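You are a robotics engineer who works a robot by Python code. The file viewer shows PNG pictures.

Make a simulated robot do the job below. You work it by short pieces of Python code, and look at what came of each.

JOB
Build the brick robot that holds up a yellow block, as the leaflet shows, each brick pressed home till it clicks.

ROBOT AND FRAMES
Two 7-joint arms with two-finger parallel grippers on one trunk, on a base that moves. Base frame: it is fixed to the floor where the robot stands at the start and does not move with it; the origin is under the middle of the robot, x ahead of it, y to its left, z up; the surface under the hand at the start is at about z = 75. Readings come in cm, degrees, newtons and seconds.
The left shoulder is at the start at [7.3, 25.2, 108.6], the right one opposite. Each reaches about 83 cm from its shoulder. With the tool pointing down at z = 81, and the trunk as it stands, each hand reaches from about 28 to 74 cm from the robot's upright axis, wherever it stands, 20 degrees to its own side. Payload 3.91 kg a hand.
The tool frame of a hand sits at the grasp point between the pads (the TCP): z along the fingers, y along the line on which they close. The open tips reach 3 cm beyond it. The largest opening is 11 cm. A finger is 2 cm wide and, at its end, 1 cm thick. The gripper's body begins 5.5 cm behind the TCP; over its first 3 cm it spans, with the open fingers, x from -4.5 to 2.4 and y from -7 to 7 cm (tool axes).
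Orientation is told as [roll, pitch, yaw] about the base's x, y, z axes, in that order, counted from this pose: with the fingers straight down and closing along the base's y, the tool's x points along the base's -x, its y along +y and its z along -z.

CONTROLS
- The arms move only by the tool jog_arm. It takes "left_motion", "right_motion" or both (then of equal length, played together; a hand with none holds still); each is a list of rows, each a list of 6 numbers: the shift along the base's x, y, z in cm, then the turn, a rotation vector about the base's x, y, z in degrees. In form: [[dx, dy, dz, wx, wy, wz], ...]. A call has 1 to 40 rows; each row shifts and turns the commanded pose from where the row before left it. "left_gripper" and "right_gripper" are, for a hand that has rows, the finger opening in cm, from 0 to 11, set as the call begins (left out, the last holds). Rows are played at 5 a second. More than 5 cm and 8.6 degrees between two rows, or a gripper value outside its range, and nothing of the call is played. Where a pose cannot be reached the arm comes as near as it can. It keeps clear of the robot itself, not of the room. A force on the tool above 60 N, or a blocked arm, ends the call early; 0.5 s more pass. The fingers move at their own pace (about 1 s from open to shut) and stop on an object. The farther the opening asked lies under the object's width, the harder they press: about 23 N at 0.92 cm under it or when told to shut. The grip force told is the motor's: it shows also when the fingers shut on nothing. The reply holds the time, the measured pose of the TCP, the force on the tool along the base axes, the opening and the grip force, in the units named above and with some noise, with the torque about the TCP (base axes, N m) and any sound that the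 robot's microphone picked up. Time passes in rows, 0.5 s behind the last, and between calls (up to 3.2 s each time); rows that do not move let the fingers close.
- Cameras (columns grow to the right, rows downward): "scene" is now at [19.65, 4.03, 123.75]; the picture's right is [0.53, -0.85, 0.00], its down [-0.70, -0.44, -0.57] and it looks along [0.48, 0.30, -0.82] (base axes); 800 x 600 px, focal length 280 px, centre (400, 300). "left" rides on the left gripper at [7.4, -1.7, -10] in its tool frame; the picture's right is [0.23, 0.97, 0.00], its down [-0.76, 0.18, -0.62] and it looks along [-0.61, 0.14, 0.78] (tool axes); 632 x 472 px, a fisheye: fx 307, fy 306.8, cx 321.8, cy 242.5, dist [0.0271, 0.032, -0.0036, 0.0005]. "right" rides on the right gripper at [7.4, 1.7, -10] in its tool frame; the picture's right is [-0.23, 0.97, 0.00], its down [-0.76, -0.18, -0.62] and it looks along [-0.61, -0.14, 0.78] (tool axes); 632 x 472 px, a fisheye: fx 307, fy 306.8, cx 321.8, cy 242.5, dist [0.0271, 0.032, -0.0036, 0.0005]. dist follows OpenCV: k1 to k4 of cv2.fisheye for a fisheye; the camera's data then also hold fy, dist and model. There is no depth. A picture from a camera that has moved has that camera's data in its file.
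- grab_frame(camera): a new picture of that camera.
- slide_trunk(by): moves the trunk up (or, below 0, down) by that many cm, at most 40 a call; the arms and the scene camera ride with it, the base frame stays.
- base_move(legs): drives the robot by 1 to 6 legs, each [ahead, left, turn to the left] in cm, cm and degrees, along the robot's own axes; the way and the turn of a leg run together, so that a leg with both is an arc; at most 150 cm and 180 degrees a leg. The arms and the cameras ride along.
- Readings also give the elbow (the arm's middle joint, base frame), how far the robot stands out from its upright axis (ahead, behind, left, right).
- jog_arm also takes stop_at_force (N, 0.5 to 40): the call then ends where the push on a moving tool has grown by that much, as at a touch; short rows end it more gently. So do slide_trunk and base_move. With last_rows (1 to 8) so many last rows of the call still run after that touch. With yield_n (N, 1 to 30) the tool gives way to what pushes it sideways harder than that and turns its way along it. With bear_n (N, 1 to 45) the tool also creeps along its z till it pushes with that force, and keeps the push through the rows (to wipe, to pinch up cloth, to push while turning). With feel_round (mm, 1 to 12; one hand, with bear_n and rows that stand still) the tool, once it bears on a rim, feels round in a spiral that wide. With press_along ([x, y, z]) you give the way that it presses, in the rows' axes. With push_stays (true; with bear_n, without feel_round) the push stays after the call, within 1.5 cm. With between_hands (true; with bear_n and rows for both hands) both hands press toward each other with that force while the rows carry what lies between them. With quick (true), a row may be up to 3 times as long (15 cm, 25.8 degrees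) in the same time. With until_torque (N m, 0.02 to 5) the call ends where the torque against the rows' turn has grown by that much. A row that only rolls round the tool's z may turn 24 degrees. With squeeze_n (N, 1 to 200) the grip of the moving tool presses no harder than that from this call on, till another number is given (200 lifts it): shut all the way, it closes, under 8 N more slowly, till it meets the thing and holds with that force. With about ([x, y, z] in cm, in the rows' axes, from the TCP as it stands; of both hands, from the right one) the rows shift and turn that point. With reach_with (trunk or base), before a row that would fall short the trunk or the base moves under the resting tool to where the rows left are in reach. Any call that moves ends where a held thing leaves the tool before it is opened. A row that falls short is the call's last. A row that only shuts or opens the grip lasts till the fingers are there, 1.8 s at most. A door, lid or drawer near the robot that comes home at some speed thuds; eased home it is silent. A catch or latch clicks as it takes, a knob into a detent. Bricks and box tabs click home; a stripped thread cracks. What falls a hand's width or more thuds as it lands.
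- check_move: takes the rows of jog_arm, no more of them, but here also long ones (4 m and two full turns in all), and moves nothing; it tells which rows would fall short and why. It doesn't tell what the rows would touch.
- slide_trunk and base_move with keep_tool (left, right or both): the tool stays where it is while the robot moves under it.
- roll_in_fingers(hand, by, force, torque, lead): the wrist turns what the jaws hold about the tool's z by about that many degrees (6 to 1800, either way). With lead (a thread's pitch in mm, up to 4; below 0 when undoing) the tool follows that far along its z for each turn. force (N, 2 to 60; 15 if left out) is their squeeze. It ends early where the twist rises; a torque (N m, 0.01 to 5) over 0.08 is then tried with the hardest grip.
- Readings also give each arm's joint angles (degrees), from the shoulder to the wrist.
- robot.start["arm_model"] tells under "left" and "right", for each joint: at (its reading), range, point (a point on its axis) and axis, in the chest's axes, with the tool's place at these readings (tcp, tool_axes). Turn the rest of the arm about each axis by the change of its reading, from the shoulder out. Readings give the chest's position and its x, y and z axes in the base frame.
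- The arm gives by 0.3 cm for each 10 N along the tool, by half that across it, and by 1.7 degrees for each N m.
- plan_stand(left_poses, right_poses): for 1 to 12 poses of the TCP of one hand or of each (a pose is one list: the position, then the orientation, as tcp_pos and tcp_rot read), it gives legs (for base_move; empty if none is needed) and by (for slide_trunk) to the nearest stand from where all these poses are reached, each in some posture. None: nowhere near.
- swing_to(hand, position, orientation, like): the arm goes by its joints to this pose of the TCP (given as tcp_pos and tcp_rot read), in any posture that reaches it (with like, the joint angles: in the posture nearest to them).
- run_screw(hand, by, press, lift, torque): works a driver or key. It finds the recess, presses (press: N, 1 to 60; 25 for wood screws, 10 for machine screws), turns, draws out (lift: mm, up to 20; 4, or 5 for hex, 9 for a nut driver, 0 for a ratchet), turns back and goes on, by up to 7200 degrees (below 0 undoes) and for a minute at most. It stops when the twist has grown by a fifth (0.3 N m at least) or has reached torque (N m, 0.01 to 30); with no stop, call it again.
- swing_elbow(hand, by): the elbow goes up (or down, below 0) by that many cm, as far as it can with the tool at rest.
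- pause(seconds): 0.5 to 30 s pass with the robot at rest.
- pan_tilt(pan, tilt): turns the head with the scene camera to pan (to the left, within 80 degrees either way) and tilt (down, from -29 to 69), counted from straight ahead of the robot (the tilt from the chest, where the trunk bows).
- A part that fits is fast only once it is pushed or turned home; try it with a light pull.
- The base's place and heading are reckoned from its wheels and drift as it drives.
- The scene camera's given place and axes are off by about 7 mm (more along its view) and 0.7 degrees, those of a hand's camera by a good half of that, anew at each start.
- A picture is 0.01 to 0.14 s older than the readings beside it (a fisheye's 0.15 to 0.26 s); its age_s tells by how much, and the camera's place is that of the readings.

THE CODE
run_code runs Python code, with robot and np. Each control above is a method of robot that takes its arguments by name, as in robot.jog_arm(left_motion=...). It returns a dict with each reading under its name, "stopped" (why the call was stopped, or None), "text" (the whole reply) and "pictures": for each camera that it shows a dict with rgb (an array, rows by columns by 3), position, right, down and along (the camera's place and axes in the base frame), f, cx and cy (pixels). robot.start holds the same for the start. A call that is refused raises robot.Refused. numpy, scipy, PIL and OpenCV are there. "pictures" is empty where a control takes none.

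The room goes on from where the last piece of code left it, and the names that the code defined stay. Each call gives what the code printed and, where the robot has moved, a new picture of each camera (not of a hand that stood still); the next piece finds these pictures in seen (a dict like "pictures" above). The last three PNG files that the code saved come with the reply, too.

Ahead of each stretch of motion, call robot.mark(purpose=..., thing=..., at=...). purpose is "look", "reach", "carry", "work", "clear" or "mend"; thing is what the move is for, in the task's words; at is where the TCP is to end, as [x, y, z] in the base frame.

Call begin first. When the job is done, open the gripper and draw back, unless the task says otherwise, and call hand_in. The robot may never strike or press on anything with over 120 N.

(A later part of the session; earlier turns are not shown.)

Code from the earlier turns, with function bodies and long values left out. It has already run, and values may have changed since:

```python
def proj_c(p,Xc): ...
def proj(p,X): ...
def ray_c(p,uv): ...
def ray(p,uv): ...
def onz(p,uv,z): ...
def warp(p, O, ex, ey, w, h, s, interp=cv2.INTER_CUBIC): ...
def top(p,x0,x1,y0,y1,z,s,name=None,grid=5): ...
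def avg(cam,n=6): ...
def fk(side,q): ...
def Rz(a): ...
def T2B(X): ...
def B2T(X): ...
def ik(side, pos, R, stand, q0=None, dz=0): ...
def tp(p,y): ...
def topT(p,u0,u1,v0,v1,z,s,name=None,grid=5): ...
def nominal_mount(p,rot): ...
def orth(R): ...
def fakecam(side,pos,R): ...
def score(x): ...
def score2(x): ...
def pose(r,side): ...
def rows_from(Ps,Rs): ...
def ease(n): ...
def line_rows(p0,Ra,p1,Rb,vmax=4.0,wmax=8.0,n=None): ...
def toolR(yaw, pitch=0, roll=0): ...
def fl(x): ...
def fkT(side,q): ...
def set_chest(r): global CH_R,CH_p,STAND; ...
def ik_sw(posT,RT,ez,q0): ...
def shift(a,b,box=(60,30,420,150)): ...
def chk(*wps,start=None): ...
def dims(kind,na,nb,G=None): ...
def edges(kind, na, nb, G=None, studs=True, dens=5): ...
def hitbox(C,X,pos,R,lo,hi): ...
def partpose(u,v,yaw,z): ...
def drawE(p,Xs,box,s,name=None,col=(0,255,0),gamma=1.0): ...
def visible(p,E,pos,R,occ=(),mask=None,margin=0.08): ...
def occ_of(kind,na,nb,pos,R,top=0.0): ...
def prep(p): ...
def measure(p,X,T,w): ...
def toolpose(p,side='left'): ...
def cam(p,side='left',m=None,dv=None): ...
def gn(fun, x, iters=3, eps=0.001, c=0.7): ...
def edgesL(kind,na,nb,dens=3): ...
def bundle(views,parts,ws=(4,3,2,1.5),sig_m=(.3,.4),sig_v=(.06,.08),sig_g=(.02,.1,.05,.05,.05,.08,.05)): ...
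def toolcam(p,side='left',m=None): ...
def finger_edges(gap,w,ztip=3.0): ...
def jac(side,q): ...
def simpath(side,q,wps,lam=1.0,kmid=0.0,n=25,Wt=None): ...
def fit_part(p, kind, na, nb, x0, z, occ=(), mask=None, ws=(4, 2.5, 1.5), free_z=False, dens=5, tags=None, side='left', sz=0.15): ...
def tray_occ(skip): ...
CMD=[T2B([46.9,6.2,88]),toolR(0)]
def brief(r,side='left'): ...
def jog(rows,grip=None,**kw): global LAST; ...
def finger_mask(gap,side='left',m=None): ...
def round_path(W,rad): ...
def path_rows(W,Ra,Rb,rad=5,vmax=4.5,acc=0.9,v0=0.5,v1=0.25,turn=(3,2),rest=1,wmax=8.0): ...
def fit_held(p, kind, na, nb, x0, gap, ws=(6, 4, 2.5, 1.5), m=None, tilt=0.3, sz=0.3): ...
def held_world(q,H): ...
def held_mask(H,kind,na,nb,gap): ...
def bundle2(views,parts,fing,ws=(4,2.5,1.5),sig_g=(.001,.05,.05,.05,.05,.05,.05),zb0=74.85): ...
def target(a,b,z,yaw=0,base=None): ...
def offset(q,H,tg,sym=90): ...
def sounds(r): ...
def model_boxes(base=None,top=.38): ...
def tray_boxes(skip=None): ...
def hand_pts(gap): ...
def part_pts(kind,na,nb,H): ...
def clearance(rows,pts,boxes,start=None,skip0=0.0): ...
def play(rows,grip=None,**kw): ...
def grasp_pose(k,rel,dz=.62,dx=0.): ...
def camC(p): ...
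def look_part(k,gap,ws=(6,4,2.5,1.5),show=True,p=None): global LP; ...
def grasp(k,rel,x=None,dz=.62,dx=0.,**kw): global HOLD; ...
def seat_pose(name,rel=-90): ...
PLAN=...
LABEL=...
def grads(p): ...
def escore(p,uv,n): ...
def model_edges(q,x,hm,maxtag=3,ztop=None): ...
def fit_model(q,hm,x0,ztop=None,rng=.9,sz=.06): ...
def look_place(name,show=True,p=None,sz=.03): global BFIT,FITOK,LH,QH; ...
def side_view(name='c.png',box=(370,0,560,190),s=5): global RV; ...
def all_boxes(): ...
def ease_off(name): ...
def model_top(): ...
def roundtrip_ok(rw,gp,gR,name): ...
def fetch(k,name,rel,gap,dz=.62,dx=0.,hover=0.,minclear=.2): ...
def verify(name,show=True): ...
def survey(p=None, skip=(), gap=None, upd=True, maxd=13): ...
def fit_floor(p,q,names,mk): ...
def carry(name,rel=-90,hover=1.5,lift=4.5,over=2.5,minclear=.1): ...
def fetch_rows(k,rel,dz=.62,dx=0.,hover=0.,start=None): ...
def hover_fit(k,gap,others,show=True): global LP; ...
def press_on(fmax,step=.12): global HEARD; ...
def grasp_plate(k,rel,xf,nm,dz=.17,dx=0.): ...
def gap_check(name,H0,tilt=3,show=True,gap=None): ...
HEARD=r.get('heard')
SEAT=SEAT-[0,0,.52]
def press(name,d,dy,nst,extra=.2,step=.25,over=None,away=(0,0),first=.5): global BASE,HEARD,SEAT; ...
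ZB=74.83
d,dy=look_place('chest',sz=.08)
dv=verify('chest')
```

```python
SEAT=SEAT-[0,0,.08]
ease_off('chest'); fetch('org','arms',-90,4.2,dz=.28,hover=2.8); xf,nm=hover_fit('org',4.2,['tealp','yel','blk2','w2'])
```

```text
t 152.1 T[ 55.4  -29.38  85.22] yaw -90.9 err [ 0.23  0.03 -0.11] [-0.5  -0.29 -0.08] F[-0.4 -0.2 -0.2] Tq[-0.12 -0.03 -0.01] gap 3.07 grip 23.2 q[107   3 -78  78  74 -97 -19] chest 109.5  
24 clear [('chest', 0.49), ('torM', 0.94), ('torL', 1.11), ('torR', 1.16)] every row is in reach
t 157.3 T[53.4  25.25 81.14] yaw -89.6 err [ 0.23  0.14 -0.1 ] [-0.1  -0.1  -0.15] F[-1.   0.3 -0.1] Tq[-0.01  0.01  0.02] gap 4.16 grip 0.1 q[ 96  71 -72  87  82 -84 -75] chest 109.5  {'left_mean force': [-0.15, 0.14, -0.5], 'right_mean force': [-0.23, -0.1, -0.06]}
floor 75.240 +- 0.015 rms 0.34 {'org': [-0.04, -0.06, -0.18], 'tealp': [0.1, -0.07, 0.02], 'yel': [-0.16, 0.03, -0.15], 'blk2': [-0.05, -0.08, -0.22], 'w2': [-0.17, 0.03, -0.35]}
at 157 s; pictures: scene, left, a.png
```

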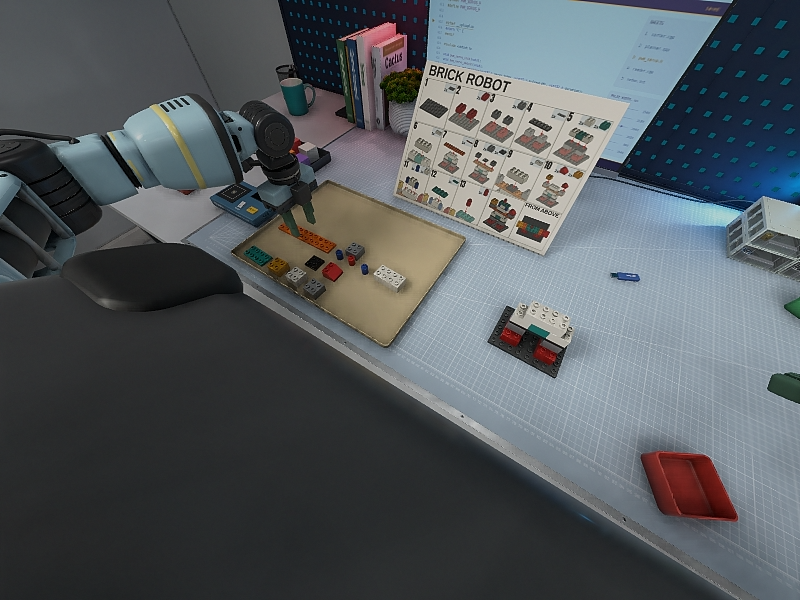

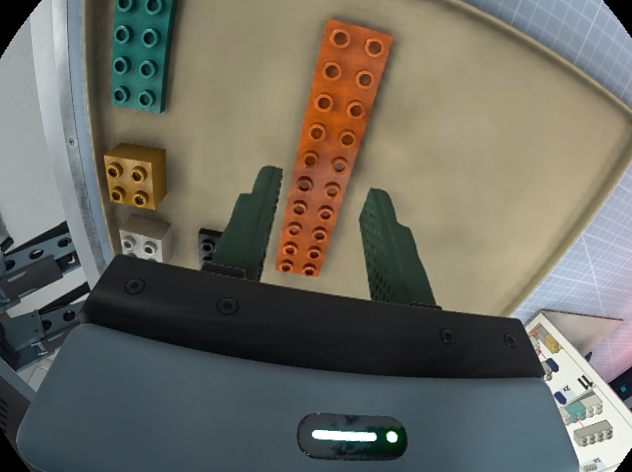

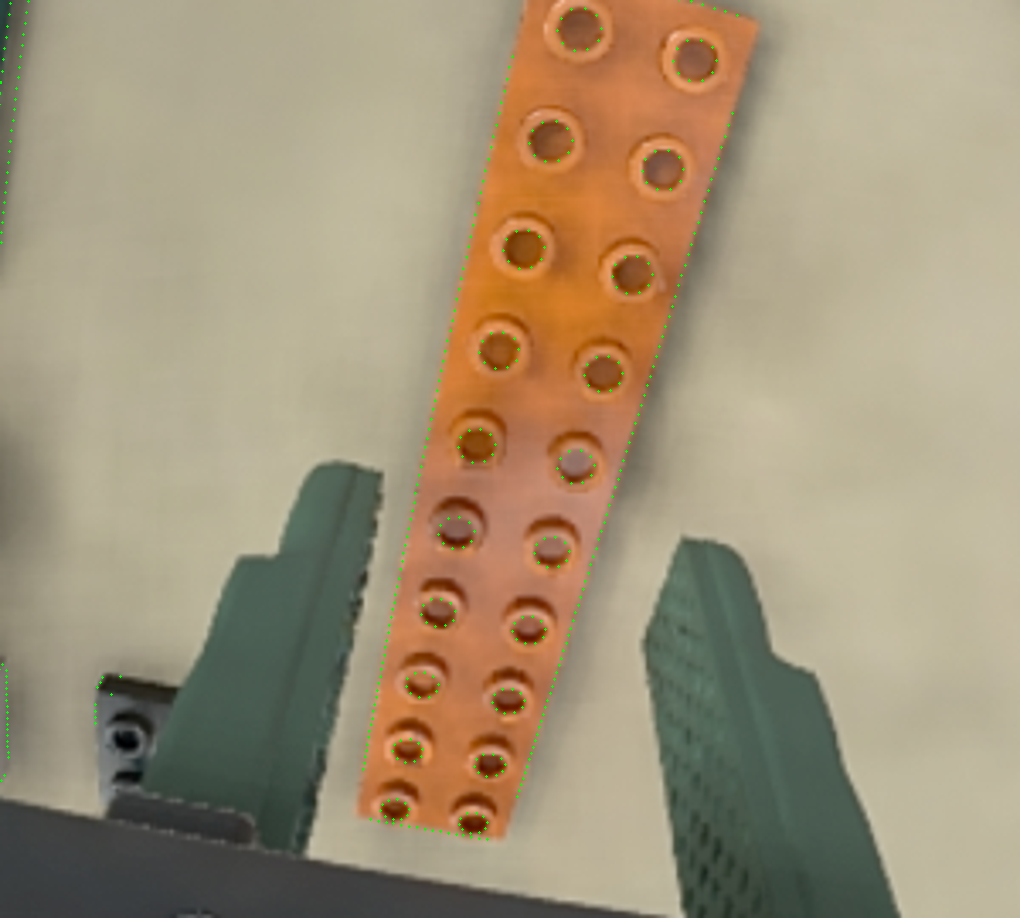

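```python
grasp_plate('org',-90,xf,nm,dz=.24); carry('arms'); d,dy=look_place('arms',sz=.08); side_view(box=(360,0,560,170),s=5)
```

```text
clear [('org', 0.5), ('blk2', 5.0), ('yel', 5.7), ('tealp', 5.74)]
t 158.8 T[53.16 25.21 78.36] yaw -89.6 err [ 0.04  0.16 -0.12] [-0.1  -0.1   0.04] F[0.2 0.6 0. ] Tq[-0.03 -0.01  0.02] gap 4.16 grip 0.1 q[ 94  70 -73  86  82 -81 -75] chest 109.5  {'left_mean force': [-0.51, -0.23, -0.54], 'right_mean force': [-0.06, 0.09, -0.21]}
t 159.4 T[53.16 25.21 78.36] yaw -89.6 err [ 0.04  0.16 -0.12] [-0.1  -0.1   0.04] F[-0.1  0.  -0.7] Tq[0.04 0.   0.  ] gap 3.09 grip 23.0 q[ 94  70 -73  86  82 -81 -75] chest 109.5  {'left_mean force': [0.05, 0.27, 0.24], 'right_mean force': [0.15, -0.13, -0.1]}
22 clear [('chest', 1.15), ('blk2', 2.34), ('b2', 2.38), ('rimL', 2.46)]
t 163.9 T[ 55.27 -29.52  88.53] yaw -91.0 err [ 0.08 -0.08  0.  ] [-0.   -0.2   0.15] F[0.6 0.5 0.4] Tq[ 0.01  0.01 -0.02] gap 3.09 grip 22.7 q[ 110    3  -77   79   76 -100  -18] chest 109.8  {'left_mean force': [0.25, -0.38, -0.26], 'right_mean force': [0.13, -0.03, 0.07]}
held [0.05 0.02 3.24 0.1  0.19 0.12] rms 0.31
model [ 55.35 -29.25  -1.5   74.77] was [ 55.2  -29.44  -1.15  74.83] rms 0.35 n 293 contrast 3.0 -> shift [ 0.13  0.13 -1.56] turn -0.29
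at 164 s; pictures: scene, left, a.png, c.png
```

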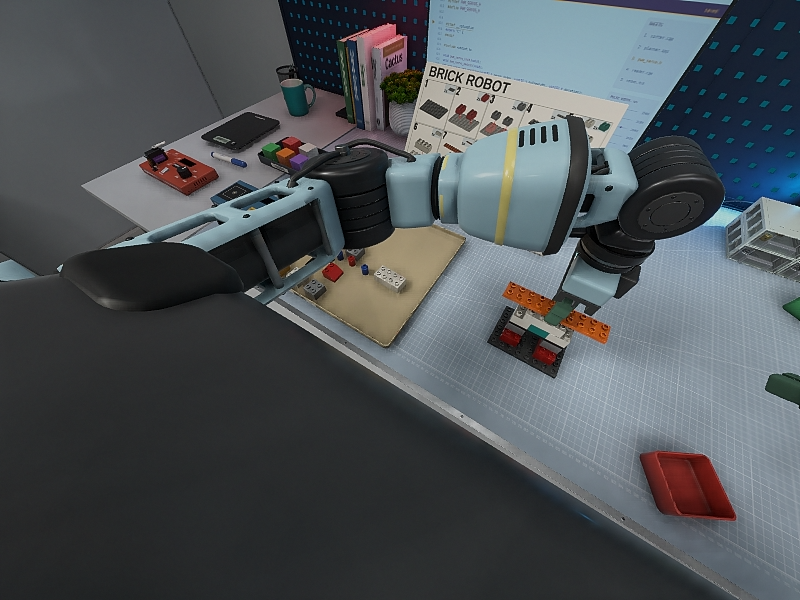

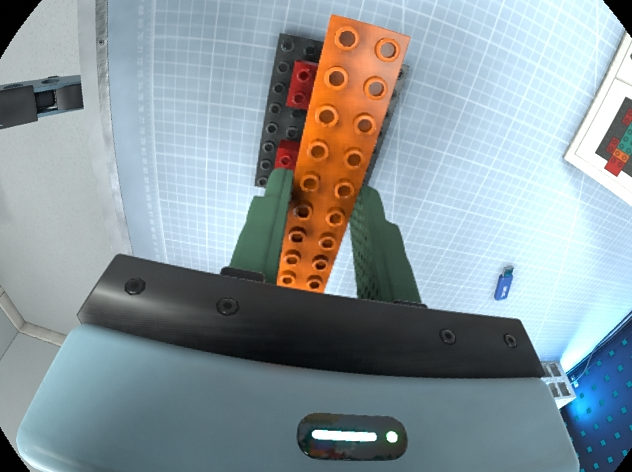

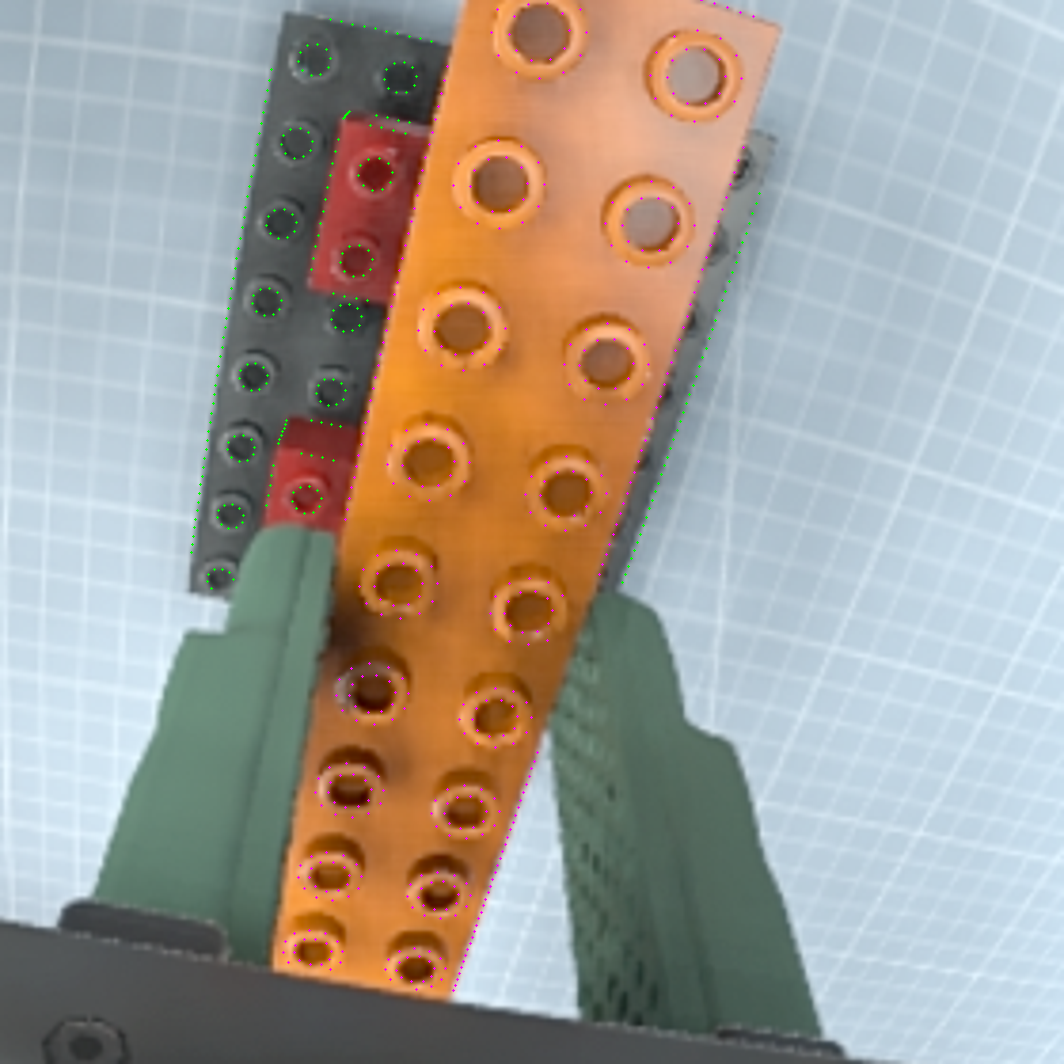

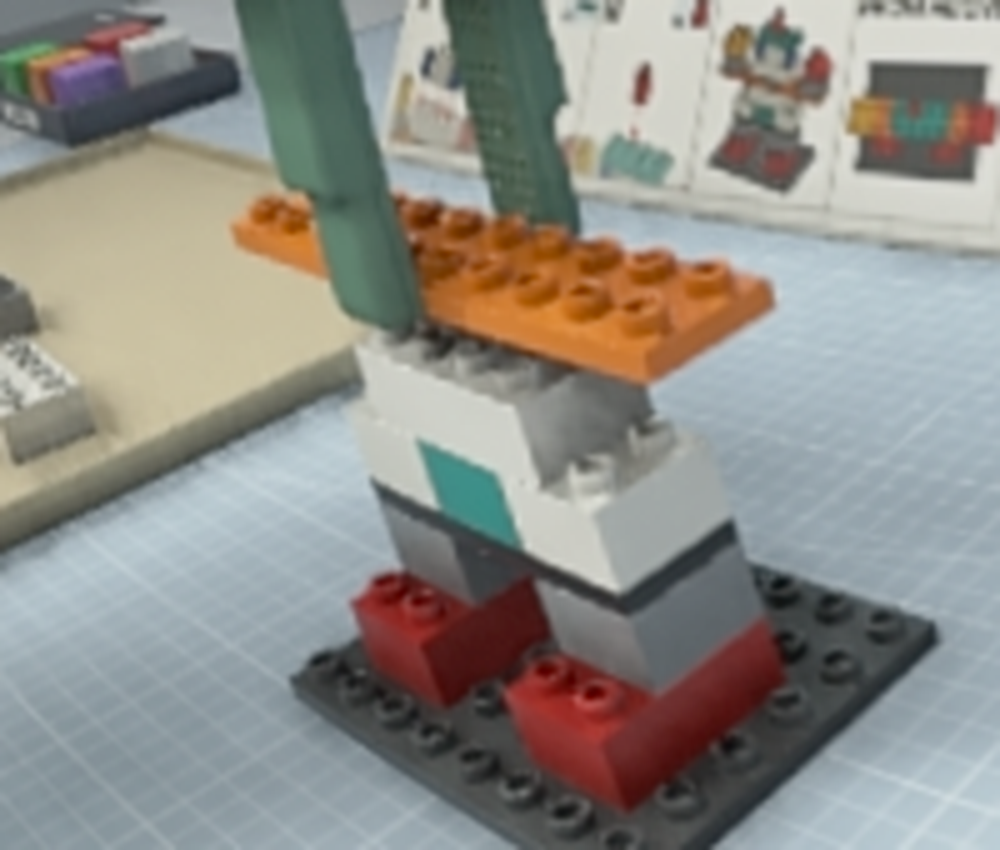

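```python
press('arms',d,dy,8,extra=.2); Hn=gap_check('arms',(HOLD['Hfit'][0]-[0,0,.15],HOLD['Hfit'][1])); side_view(box=(360,0,560,170),s=5)
```

```text
t 166.6 T[ 55.39 -29.44  86.93] yaw -91.4 err [ 0.06 -0.13  1.2 ] [-0.31 -0.29  0.04] F[-2.1  1.4 26.9] Tq[0.05 0.13 0.06] gap 3.10 grip 23.1 q[109   3 -78  78  76 -98 -19] chest 109.7  {'left_mean force': [-2.98, 0.51, 26.63], 'right_mean force': [-0.08, -0.03, 0.16]}
held [0.05 0.01 2.8  1.13 0.09 0.13] rms 0.35
corner offsets (near-left, near-right, far-left, far-right)
 [[0.15 0.12 0.48]
 [0.05 0.13 0.45]
 [0.14 0.11 0.44]
 [0.04 0.11 0.41]] model rms 0.29
at 167 s; pictures: scene, left, b.png, c.png
```

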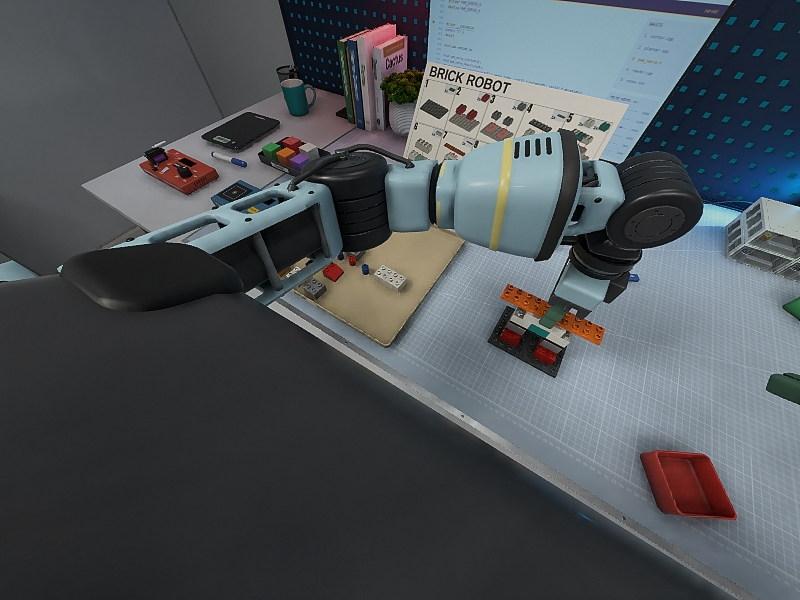

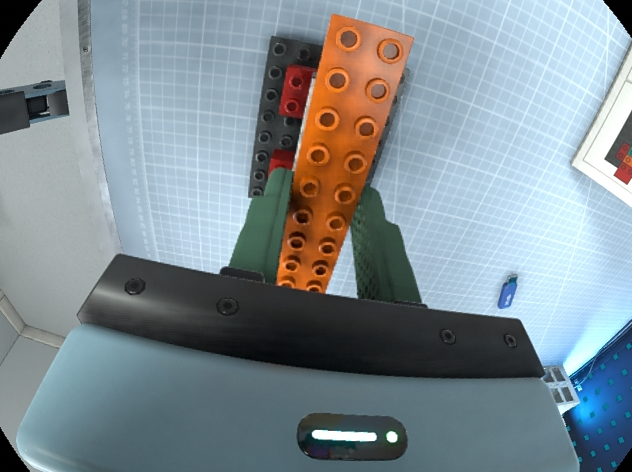

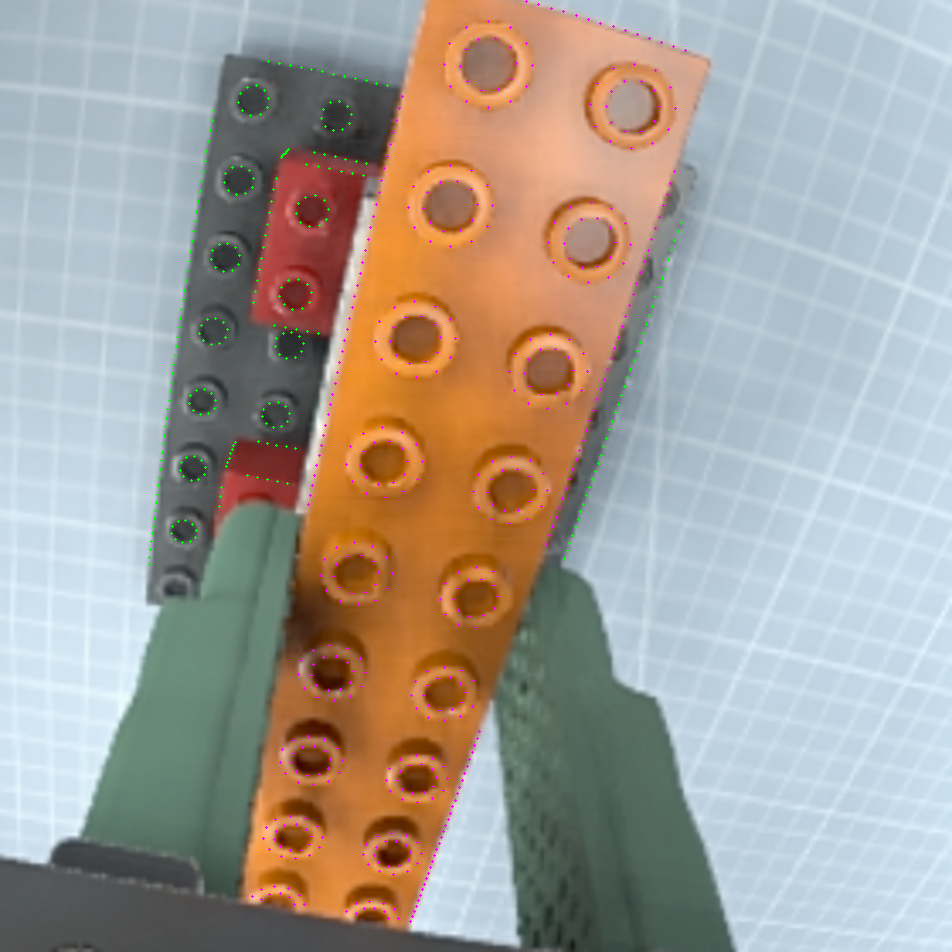

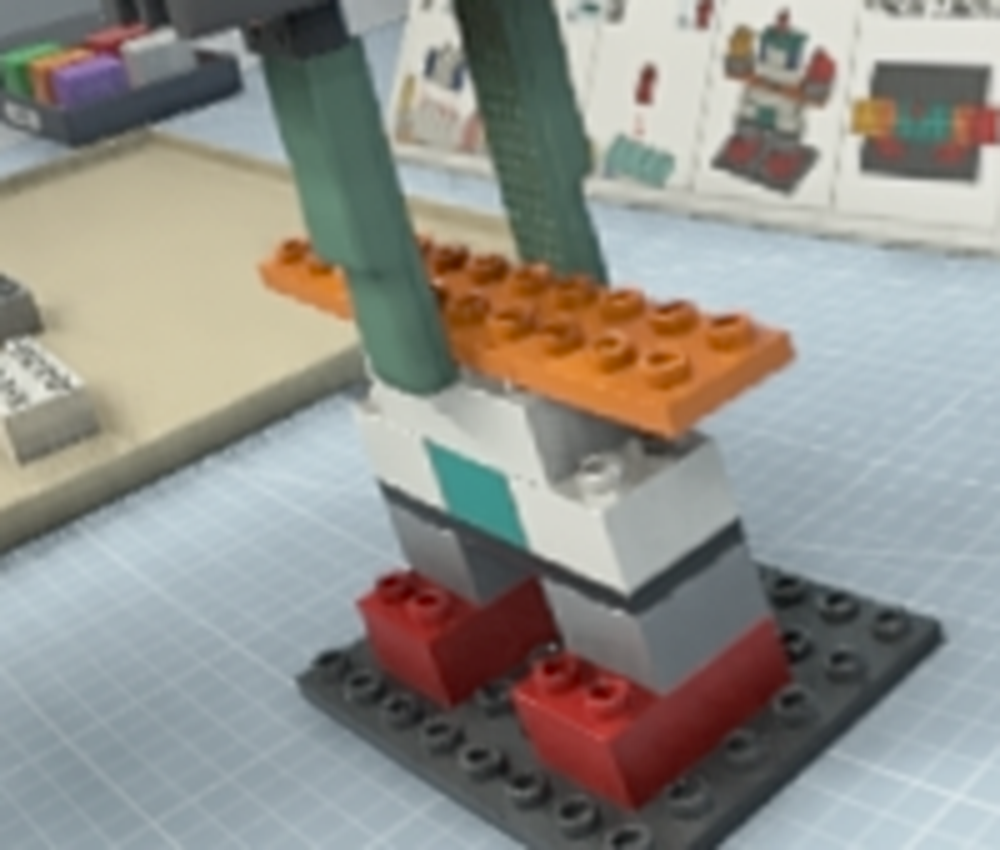

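```python
robot.mark(purpose='mend',thing=LABEL['arms']+', centre it on the studs',at=fl(SEAT))
HOLD['H']=Hn; up=SEAT[2]+.12-CMD[0][2]; sh=T2B([-.09,-.11,0])
play([[0,0,up/3,0,0,0]]*3+[[float(sh[0]),float(sh[1]),0,0,0,.3]]+[[0.]*6]*4)
d,dy=look_place('arms',sz=.1); Hn=gap_check('arms',HOLD['Hfit'],show=False); side_view(box=(380,30,540,150),s=6)
```

```text
t 168.3 T[ 55.35 -29.44  86.96] yaw -91.2 err [ 0.12 -0.02 -0.13] [ 0.1  -0.1  -0.06] F[ 0.1 -0.4 -0.2] Tq[ 0.01 -0.04  0.  ] gap 3.09 grip 23.3 q[109   3 -78  78  76 -98 -19] chest 109.7  {'left_mean force': [-0.03, -0.15, 0.03], 'right_mean force': [-0.12, -0.12, -0.33]}
held [ 0.05 -0.02  2.69  0.01 -0.41  0.16] rms 0.64
model [ 55.23 -29.41  -1.31  74.85] was [ 55.35 -29.25  -1.5   74.83] rms 0.29 n 272 contrast 3.0 -> shift [ 0.02 -0.04 -0.6 ] turn 0.34
held [ 0.04 -0.04  2.62  0.08 -0.74  0.16] rms 0.63
corner offsets (near-left, near-right, far-left, far-right)
 [[ 0.03  0.04  0.57]
 [-0.11  0.05  0.77]
 [ 0.03  0.02  0.5 ]
 [-0.11  0.02  0.7 ]] model rms 0.29
at 168 s; pictures: scene, a.png, c.png
```

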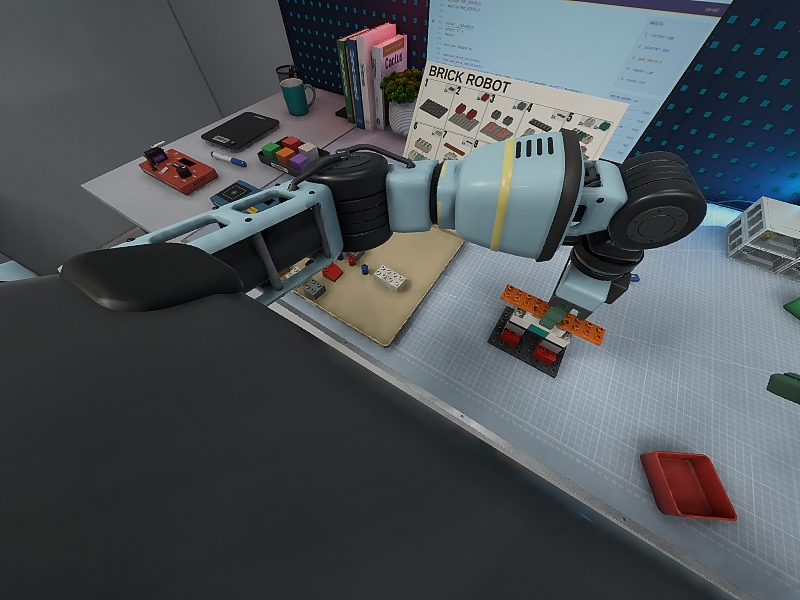

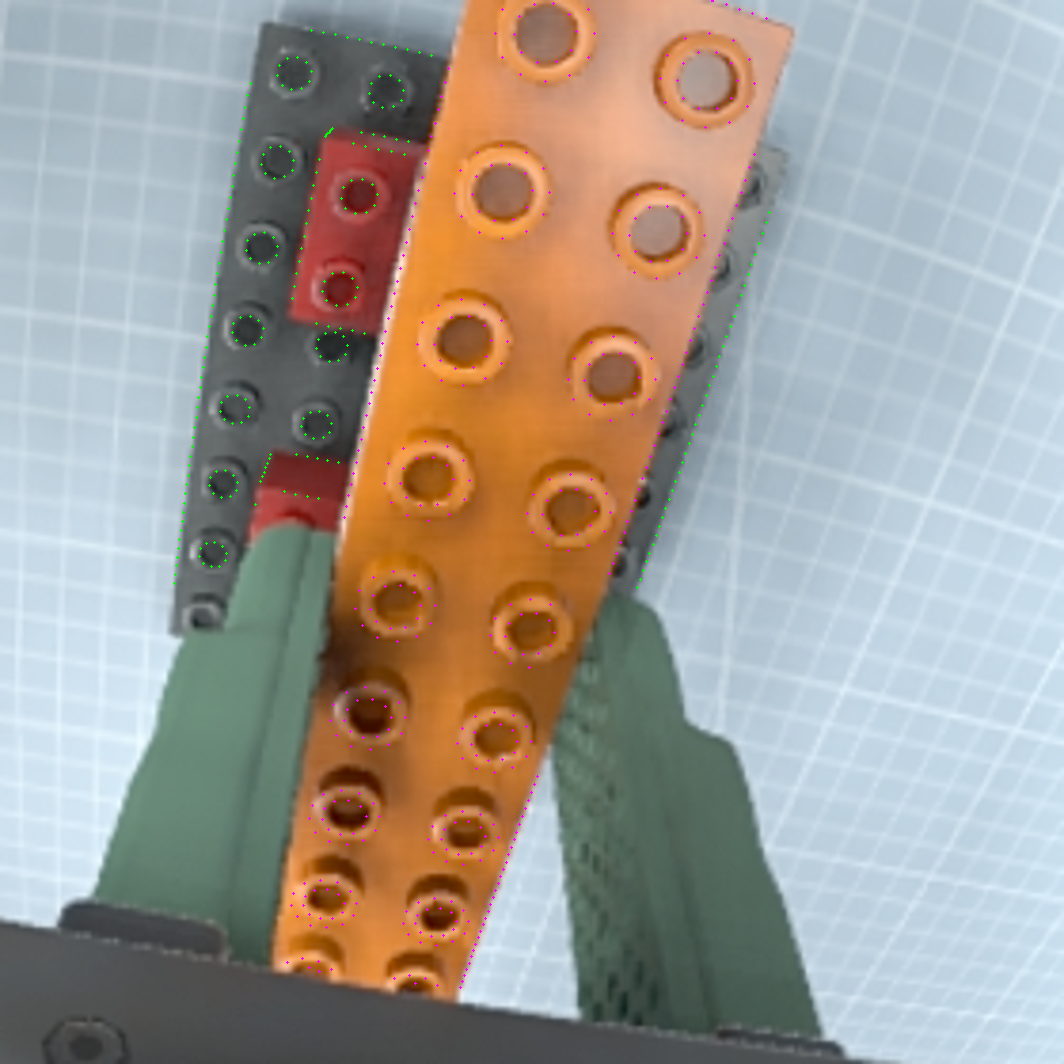

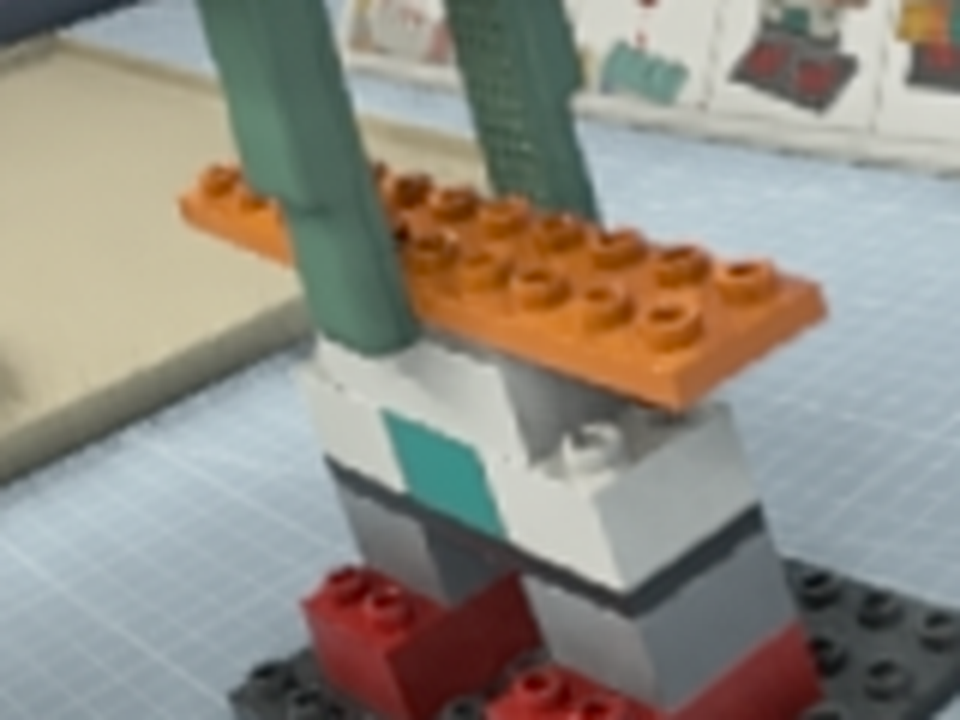

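```python
Rnom=Rz(0)@HOLD['H'][1]; Rnom=np.round(Rnom)
for z0 in (2.8,2.7,2.9):
    H,XH=fit_held(LH,*HOLD['kind'],(np.array([.05,.01,z0]),Rnom),HOLD['gap'],sz=.4,ws=(2,1.5,1.2),tilt=3)
H,XH=fit_held(LH,*HOLD['kind'],(np.array([.05,.01,2.8]),Rnom),HOLD['gap'],sz=.4,ws=(2,1.5,1.2),tilt=3)
q=QH; tg=target(*PLAN['arms'][3:],base=BFIT); tg=(tg[0]+[0,0,BFIT[3]-ZB],tg[1]); d,dy=offset(q,H,tg); print(B2T(d),dy)
drawE(toolcam(LH),XH,(255,0,435,300),4,'a.png',col=(0,0,255));
```

```text
held [0.05 0.01 2.79 1.1  0.24 0.27] rms 0.40
held [0.05 0.01 2.79 1.11 0.25 0.27] rms 0.40
held [0.05 0.01 2.79 1.1  0.25 0.27] rms 0.40
held [0.05 0.01 2.79 1.1  0.24 0.27] rms 0.40
[-0.013 -0.044 -0.495] 0.18945282714713585
at 168 s; pictures: a.png
```

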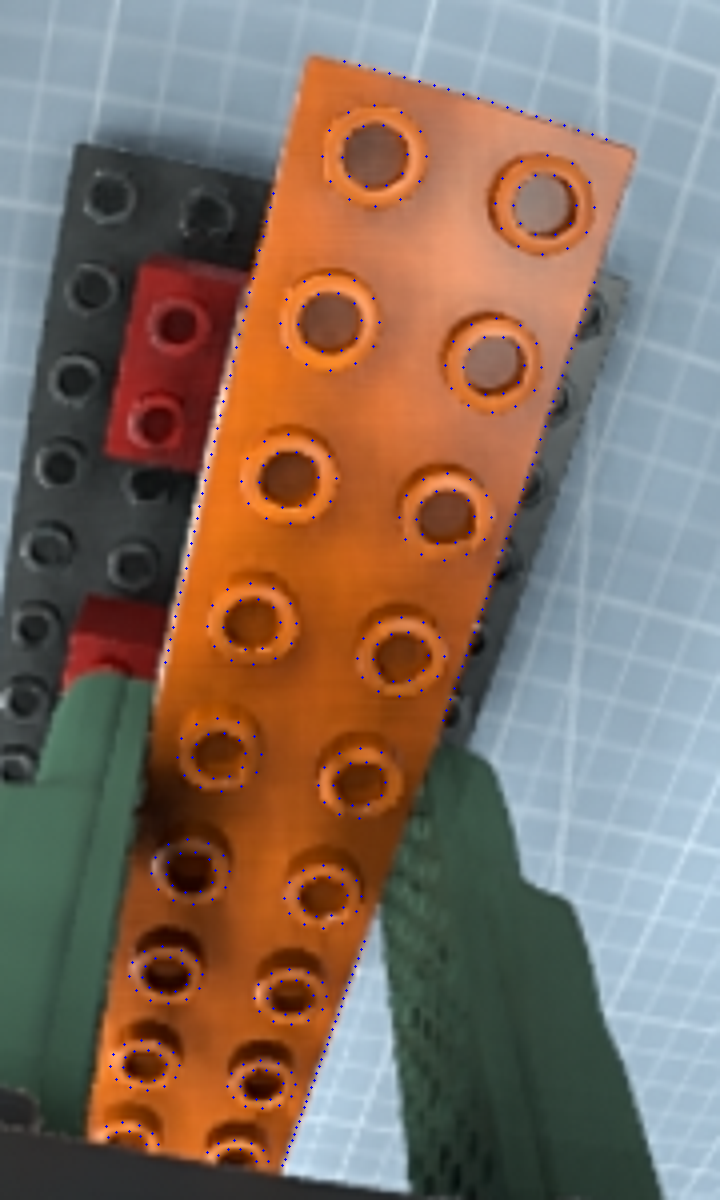

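```python
sh=T2B([-.01,-.04,0]); ZSEAT_ARMS=CMD[0][2]-2.79-.495
play([[float(sh[0]),float(sh[1]),-.06,0,0,.15],[0,0,-.08,0,0,0]]+[[0.]*6]*2)
up=ZSEAT_ARMS+.64+.43+3.22+.36+.6-CMD[0][2]; s=np.diff(ease(4))
play([[0.]*6]*2+[[0,0,float(up*x),0,0,0] for x in s],4.1)
jog([[0.]*6],0.6); 
def loose_check(name,gap,lift=.35,show=True):
    p=avg('left',6); q=camC(p); kind=PLAN[name][:3]; tp_,tR=target(*PLAN[name][3:],base=BFIT); tp_=tp_+[0,0,BFIT[3]-ZB+lift]
    H0=(q['tR'].T@(tp_-q['tp']),q['tR'].T@tR); H,XH=fit_held(p,*kind,H0,gap,sz=.4,ws=(3,2,1.5,1.2),tilt=2); hm=held_mask(H,*kind,gap)
    hp,hR=held_world(q,H); x,rms,X,con=fit_model(q,hm,BFIT,PLAN[name][5],rng=.45,sz=.3); tg=target(*PLAN[name][3:],base=x); tg=(tg[0]+[0,0,x[3]-ZB],tg[1])
    A,B,_=dims(*kind); C=np.array([[a,b,0] for a in (-A,A) for b in (B,-B)])
    print('corner offsets (near-left, near-right, far-left, far-right)\n',B2T((C@hR.T+hp)-(C@tg[1].T+tg[0])).round(2),'model',x.round(2),'rms %.2f'%rms,'centre from TCP',B2T(hp-CMD[0]).round(2))
    if show: drawE(q,[X,q['tp']+XH@q['tR'].T],(205,10,485,300),3.4,'b.png',gamma=.7)
loose_check('arms',.6); side_view(box=(380,30,540,150),s=6)
```

```text
t 169.2 T[ 55.36 -29.45  86.93] yaw -91.2 err [ 0.14  0.01 -0.02] [-0.   -0.1  -0.21] F[0.1 0.1 1.5] Tq[-0.01 -0.02 -0.02] gap 3.09 grip 22.2 q[109   3 -78  78  76 -98 -19] chest 109.7  {'left_mean force': [0.71, -0.25, 1.8], 'right_mean force': [-0.05, -0.09, -0.09]}
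t 171.1 T[ 55.34 -29.54  89.13] yaw -91.2 err [ 0.12 -0.08  0.07] [-0.   -0.1  -0.21] F[ 0.1 -0.3  0.1] Tq[ 0.02 -0.04  0.01] gap 4.10 grip 0.1 q[ 110    3  -77   78   77 -100  -18] chest 109.7  
t 171.9 T[ 55.26 -29.51  88.9 ] yaw -91.2 err [ 0.04 -0.06 -0.16] [-0.   -0.1  -0.21] F[-0.   0.7 -0.2] Tq[-0.01  0.    0.02] gap 0.58 grip 0.0 q[ 110    3  -77   78   77 -100  -18] chest 109.7  {'left_mean force': [-0.28, 0.11, 0.26], 'right_mean force': [0.32, -0.11, 0.05]}
held [ 0.12 -0.06  4.76  0.73 -0.25  0.32] rms 0.43
corner offsets (near-left, near-right, far-left, far-right)
 [[ 0.01  0.02  0.49]
 [-0.07  0.02  0.56]
 [ 0.01  0.01  0.45]
 [-0.07  0.01  0.52]] model [ 55.21 -29.34  -1.34  74.83] rms 0.37 centre from TCP [-0.04  0.13 -4.76]
at 172 s; pictures: scene, left, b.png, c.png
```

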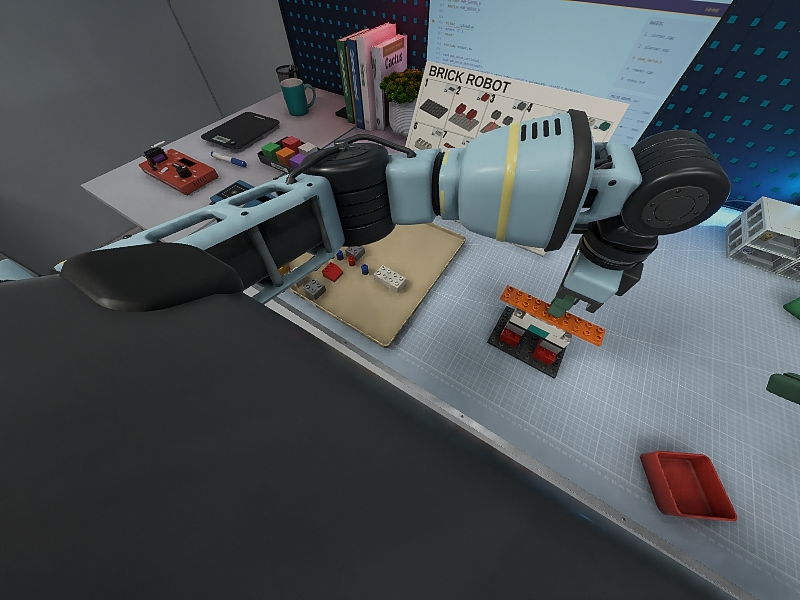

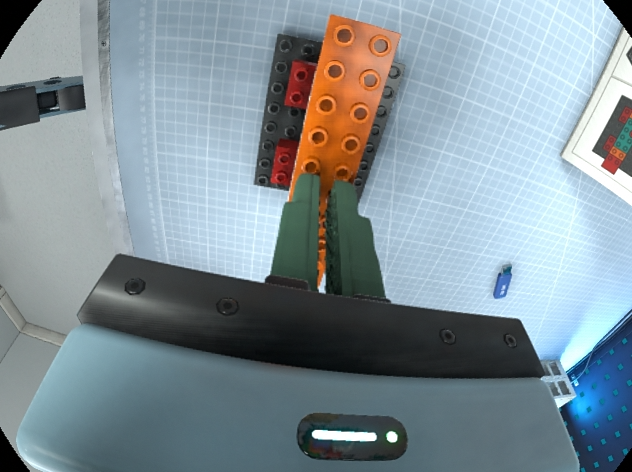

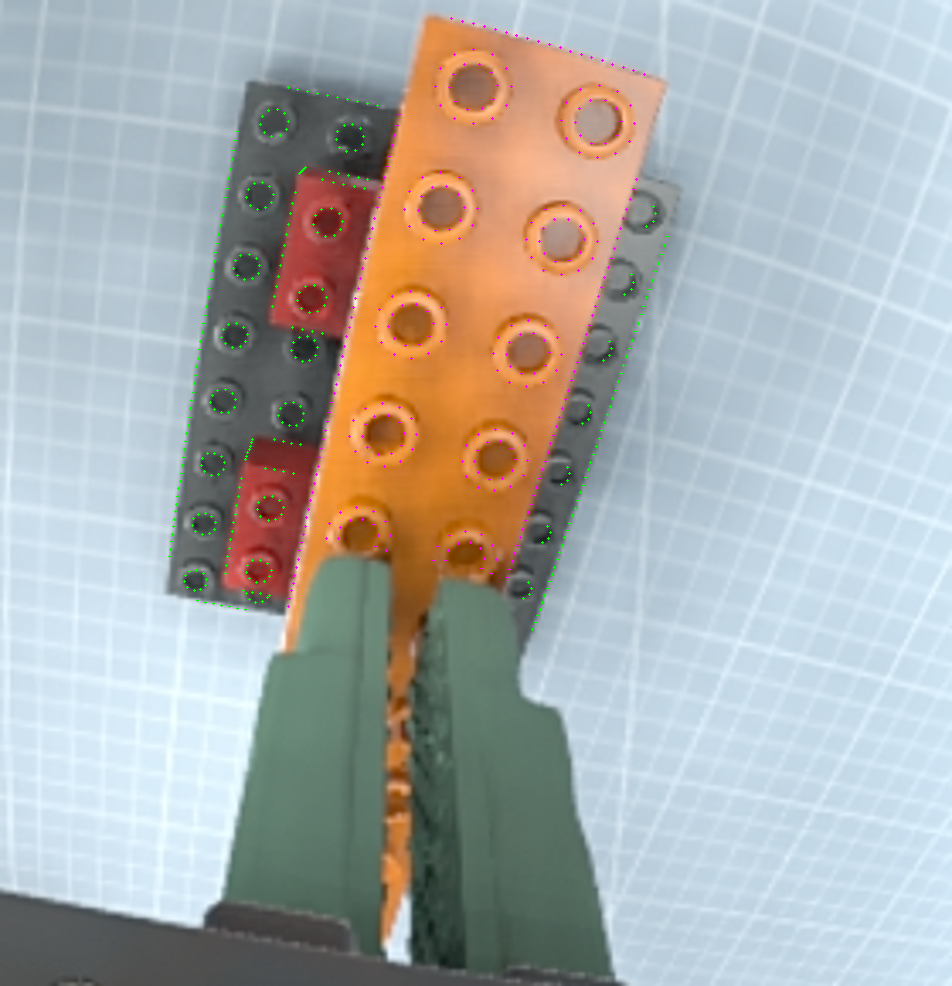

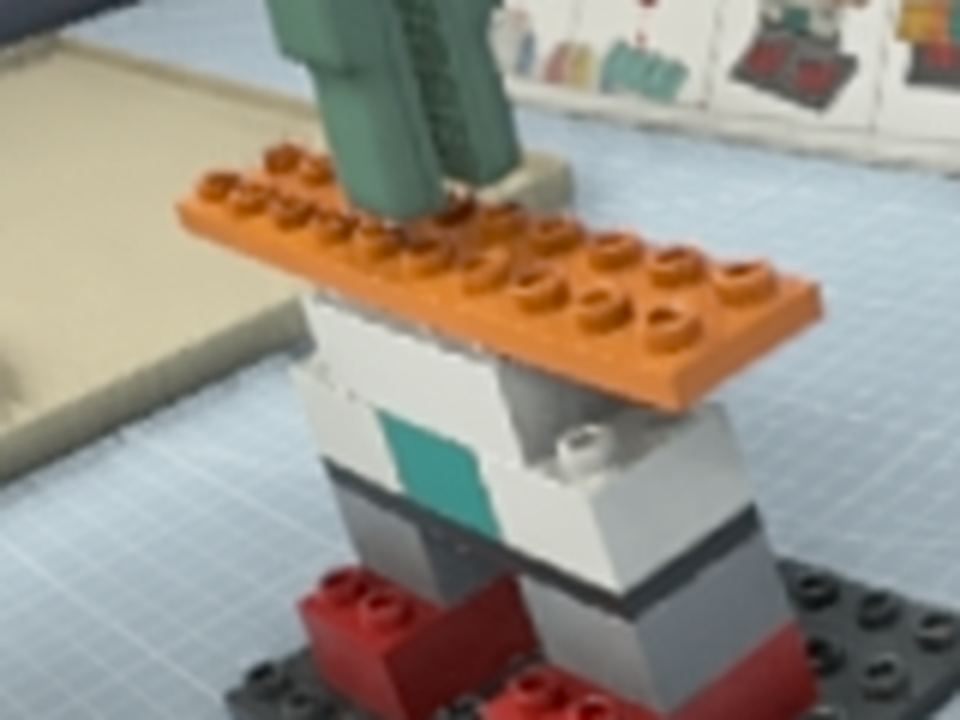

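```python
robot.mark(purpose='work',thing=LABEL['arms']+', pressed home',at=fl(np.r_[CMD[0][:2],88.1]))
sh=T2B([-.03,.12,0]); tot=CMD[0][2]-86.85; n=8
r=play([[float(sh[0]),float(sh[1]),-.2,0,0,0]]+[[0,0,-(tot-.2)/n,0,0,0]]*n+[[0.]*6]*2); HEARD=r.get('heard')
def loose_check(name,gap,lift=.35,show=True,dz=0.):
    p=avg('left',6); q=camC(p); q['position']=q['position']+[0,0,dz]; q['tp']=q['tp']+[0,0,dz]; kind=PLAN[name][:3]; tp_,tR=target(*PLAN[name][3:],base=BFIT); tp_=tp_+[0,0,BFIT[3]-ZB+lift]
    H0=(q['tR'].T@(tp_-q['tp']),q['tR'].T@tR); H,XH=fit_held(p,*kind,H0,gap,sz=.4,ws=(3,2,1.5,1.2),tilt=2); hm=held_mask(H,*kind,gap)
    hp,hR=held_world(q,H); x,rms,X,con=fit_model(q,hm,BFIT,PLAN[name][5],rng=.45,sz=.3); tg=target(*PLAN[name][3:],base=x); tg=(tg[0]+[0,0,x[3]-ZB],tg[1])
    A,B,_=dims(*kind); C=np.array([[a,b,0] for a in (-A,A) for b in (B,-B)])
    print('corner offsets (near-left, near-right, far-left, far-right)\n',B2T((C@hR.T+hp)-(C@tg[1].T+tg[0])).round(2),'model',x.round(2),'rms %.2f'%rms,'centre from TCP',B2T(hp-q['tp']).round(2))
    if show: drawE(q,[X,q['tp']+XH@q['tR'].T],(205,10,485,300),3.4,'b.png',gamma=.7)
loose_check('arms',.6,lift=0,dz=1.25); side_view(box=(380,30,540,150),s=6)
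```

```text
t 174.2 T[ 55.34 -29.41  87.96] yaw -91.2 err [ 0.15 -0.07  1.11] [-0.   -0.2  -0.21] F[-1.4  1.  25.7] Tq[ 0.09  0.16 -0.02] gap 0.57 grip 0.3 q[109   3 -77  78  76 -99 -19] chest 109.7  {'left_mean force': [-2.15, 0.19, 25.61], 'right_mean force': [0.28, 0.17, -0.15], 'heard': 'click'}
held [-0.01 -0.04  4.13  0.58 -0.64  0.29] rms 0.50
corner offsets (near-left, near-right, far-left, far-right)
 [[ 0.02  0.03  0.09]
 [-0.09  0.03  0.27]
 [ 0.02  0.    0.06]
 [-0.09  0.01  0.23]] model [ 55.2  -29.38  -1.19  74.85] rms 0.32 centre from TCP [-0.03 -0.03 -4.13]
at 174 s; pictures: scene, left, b.png, c.png
```

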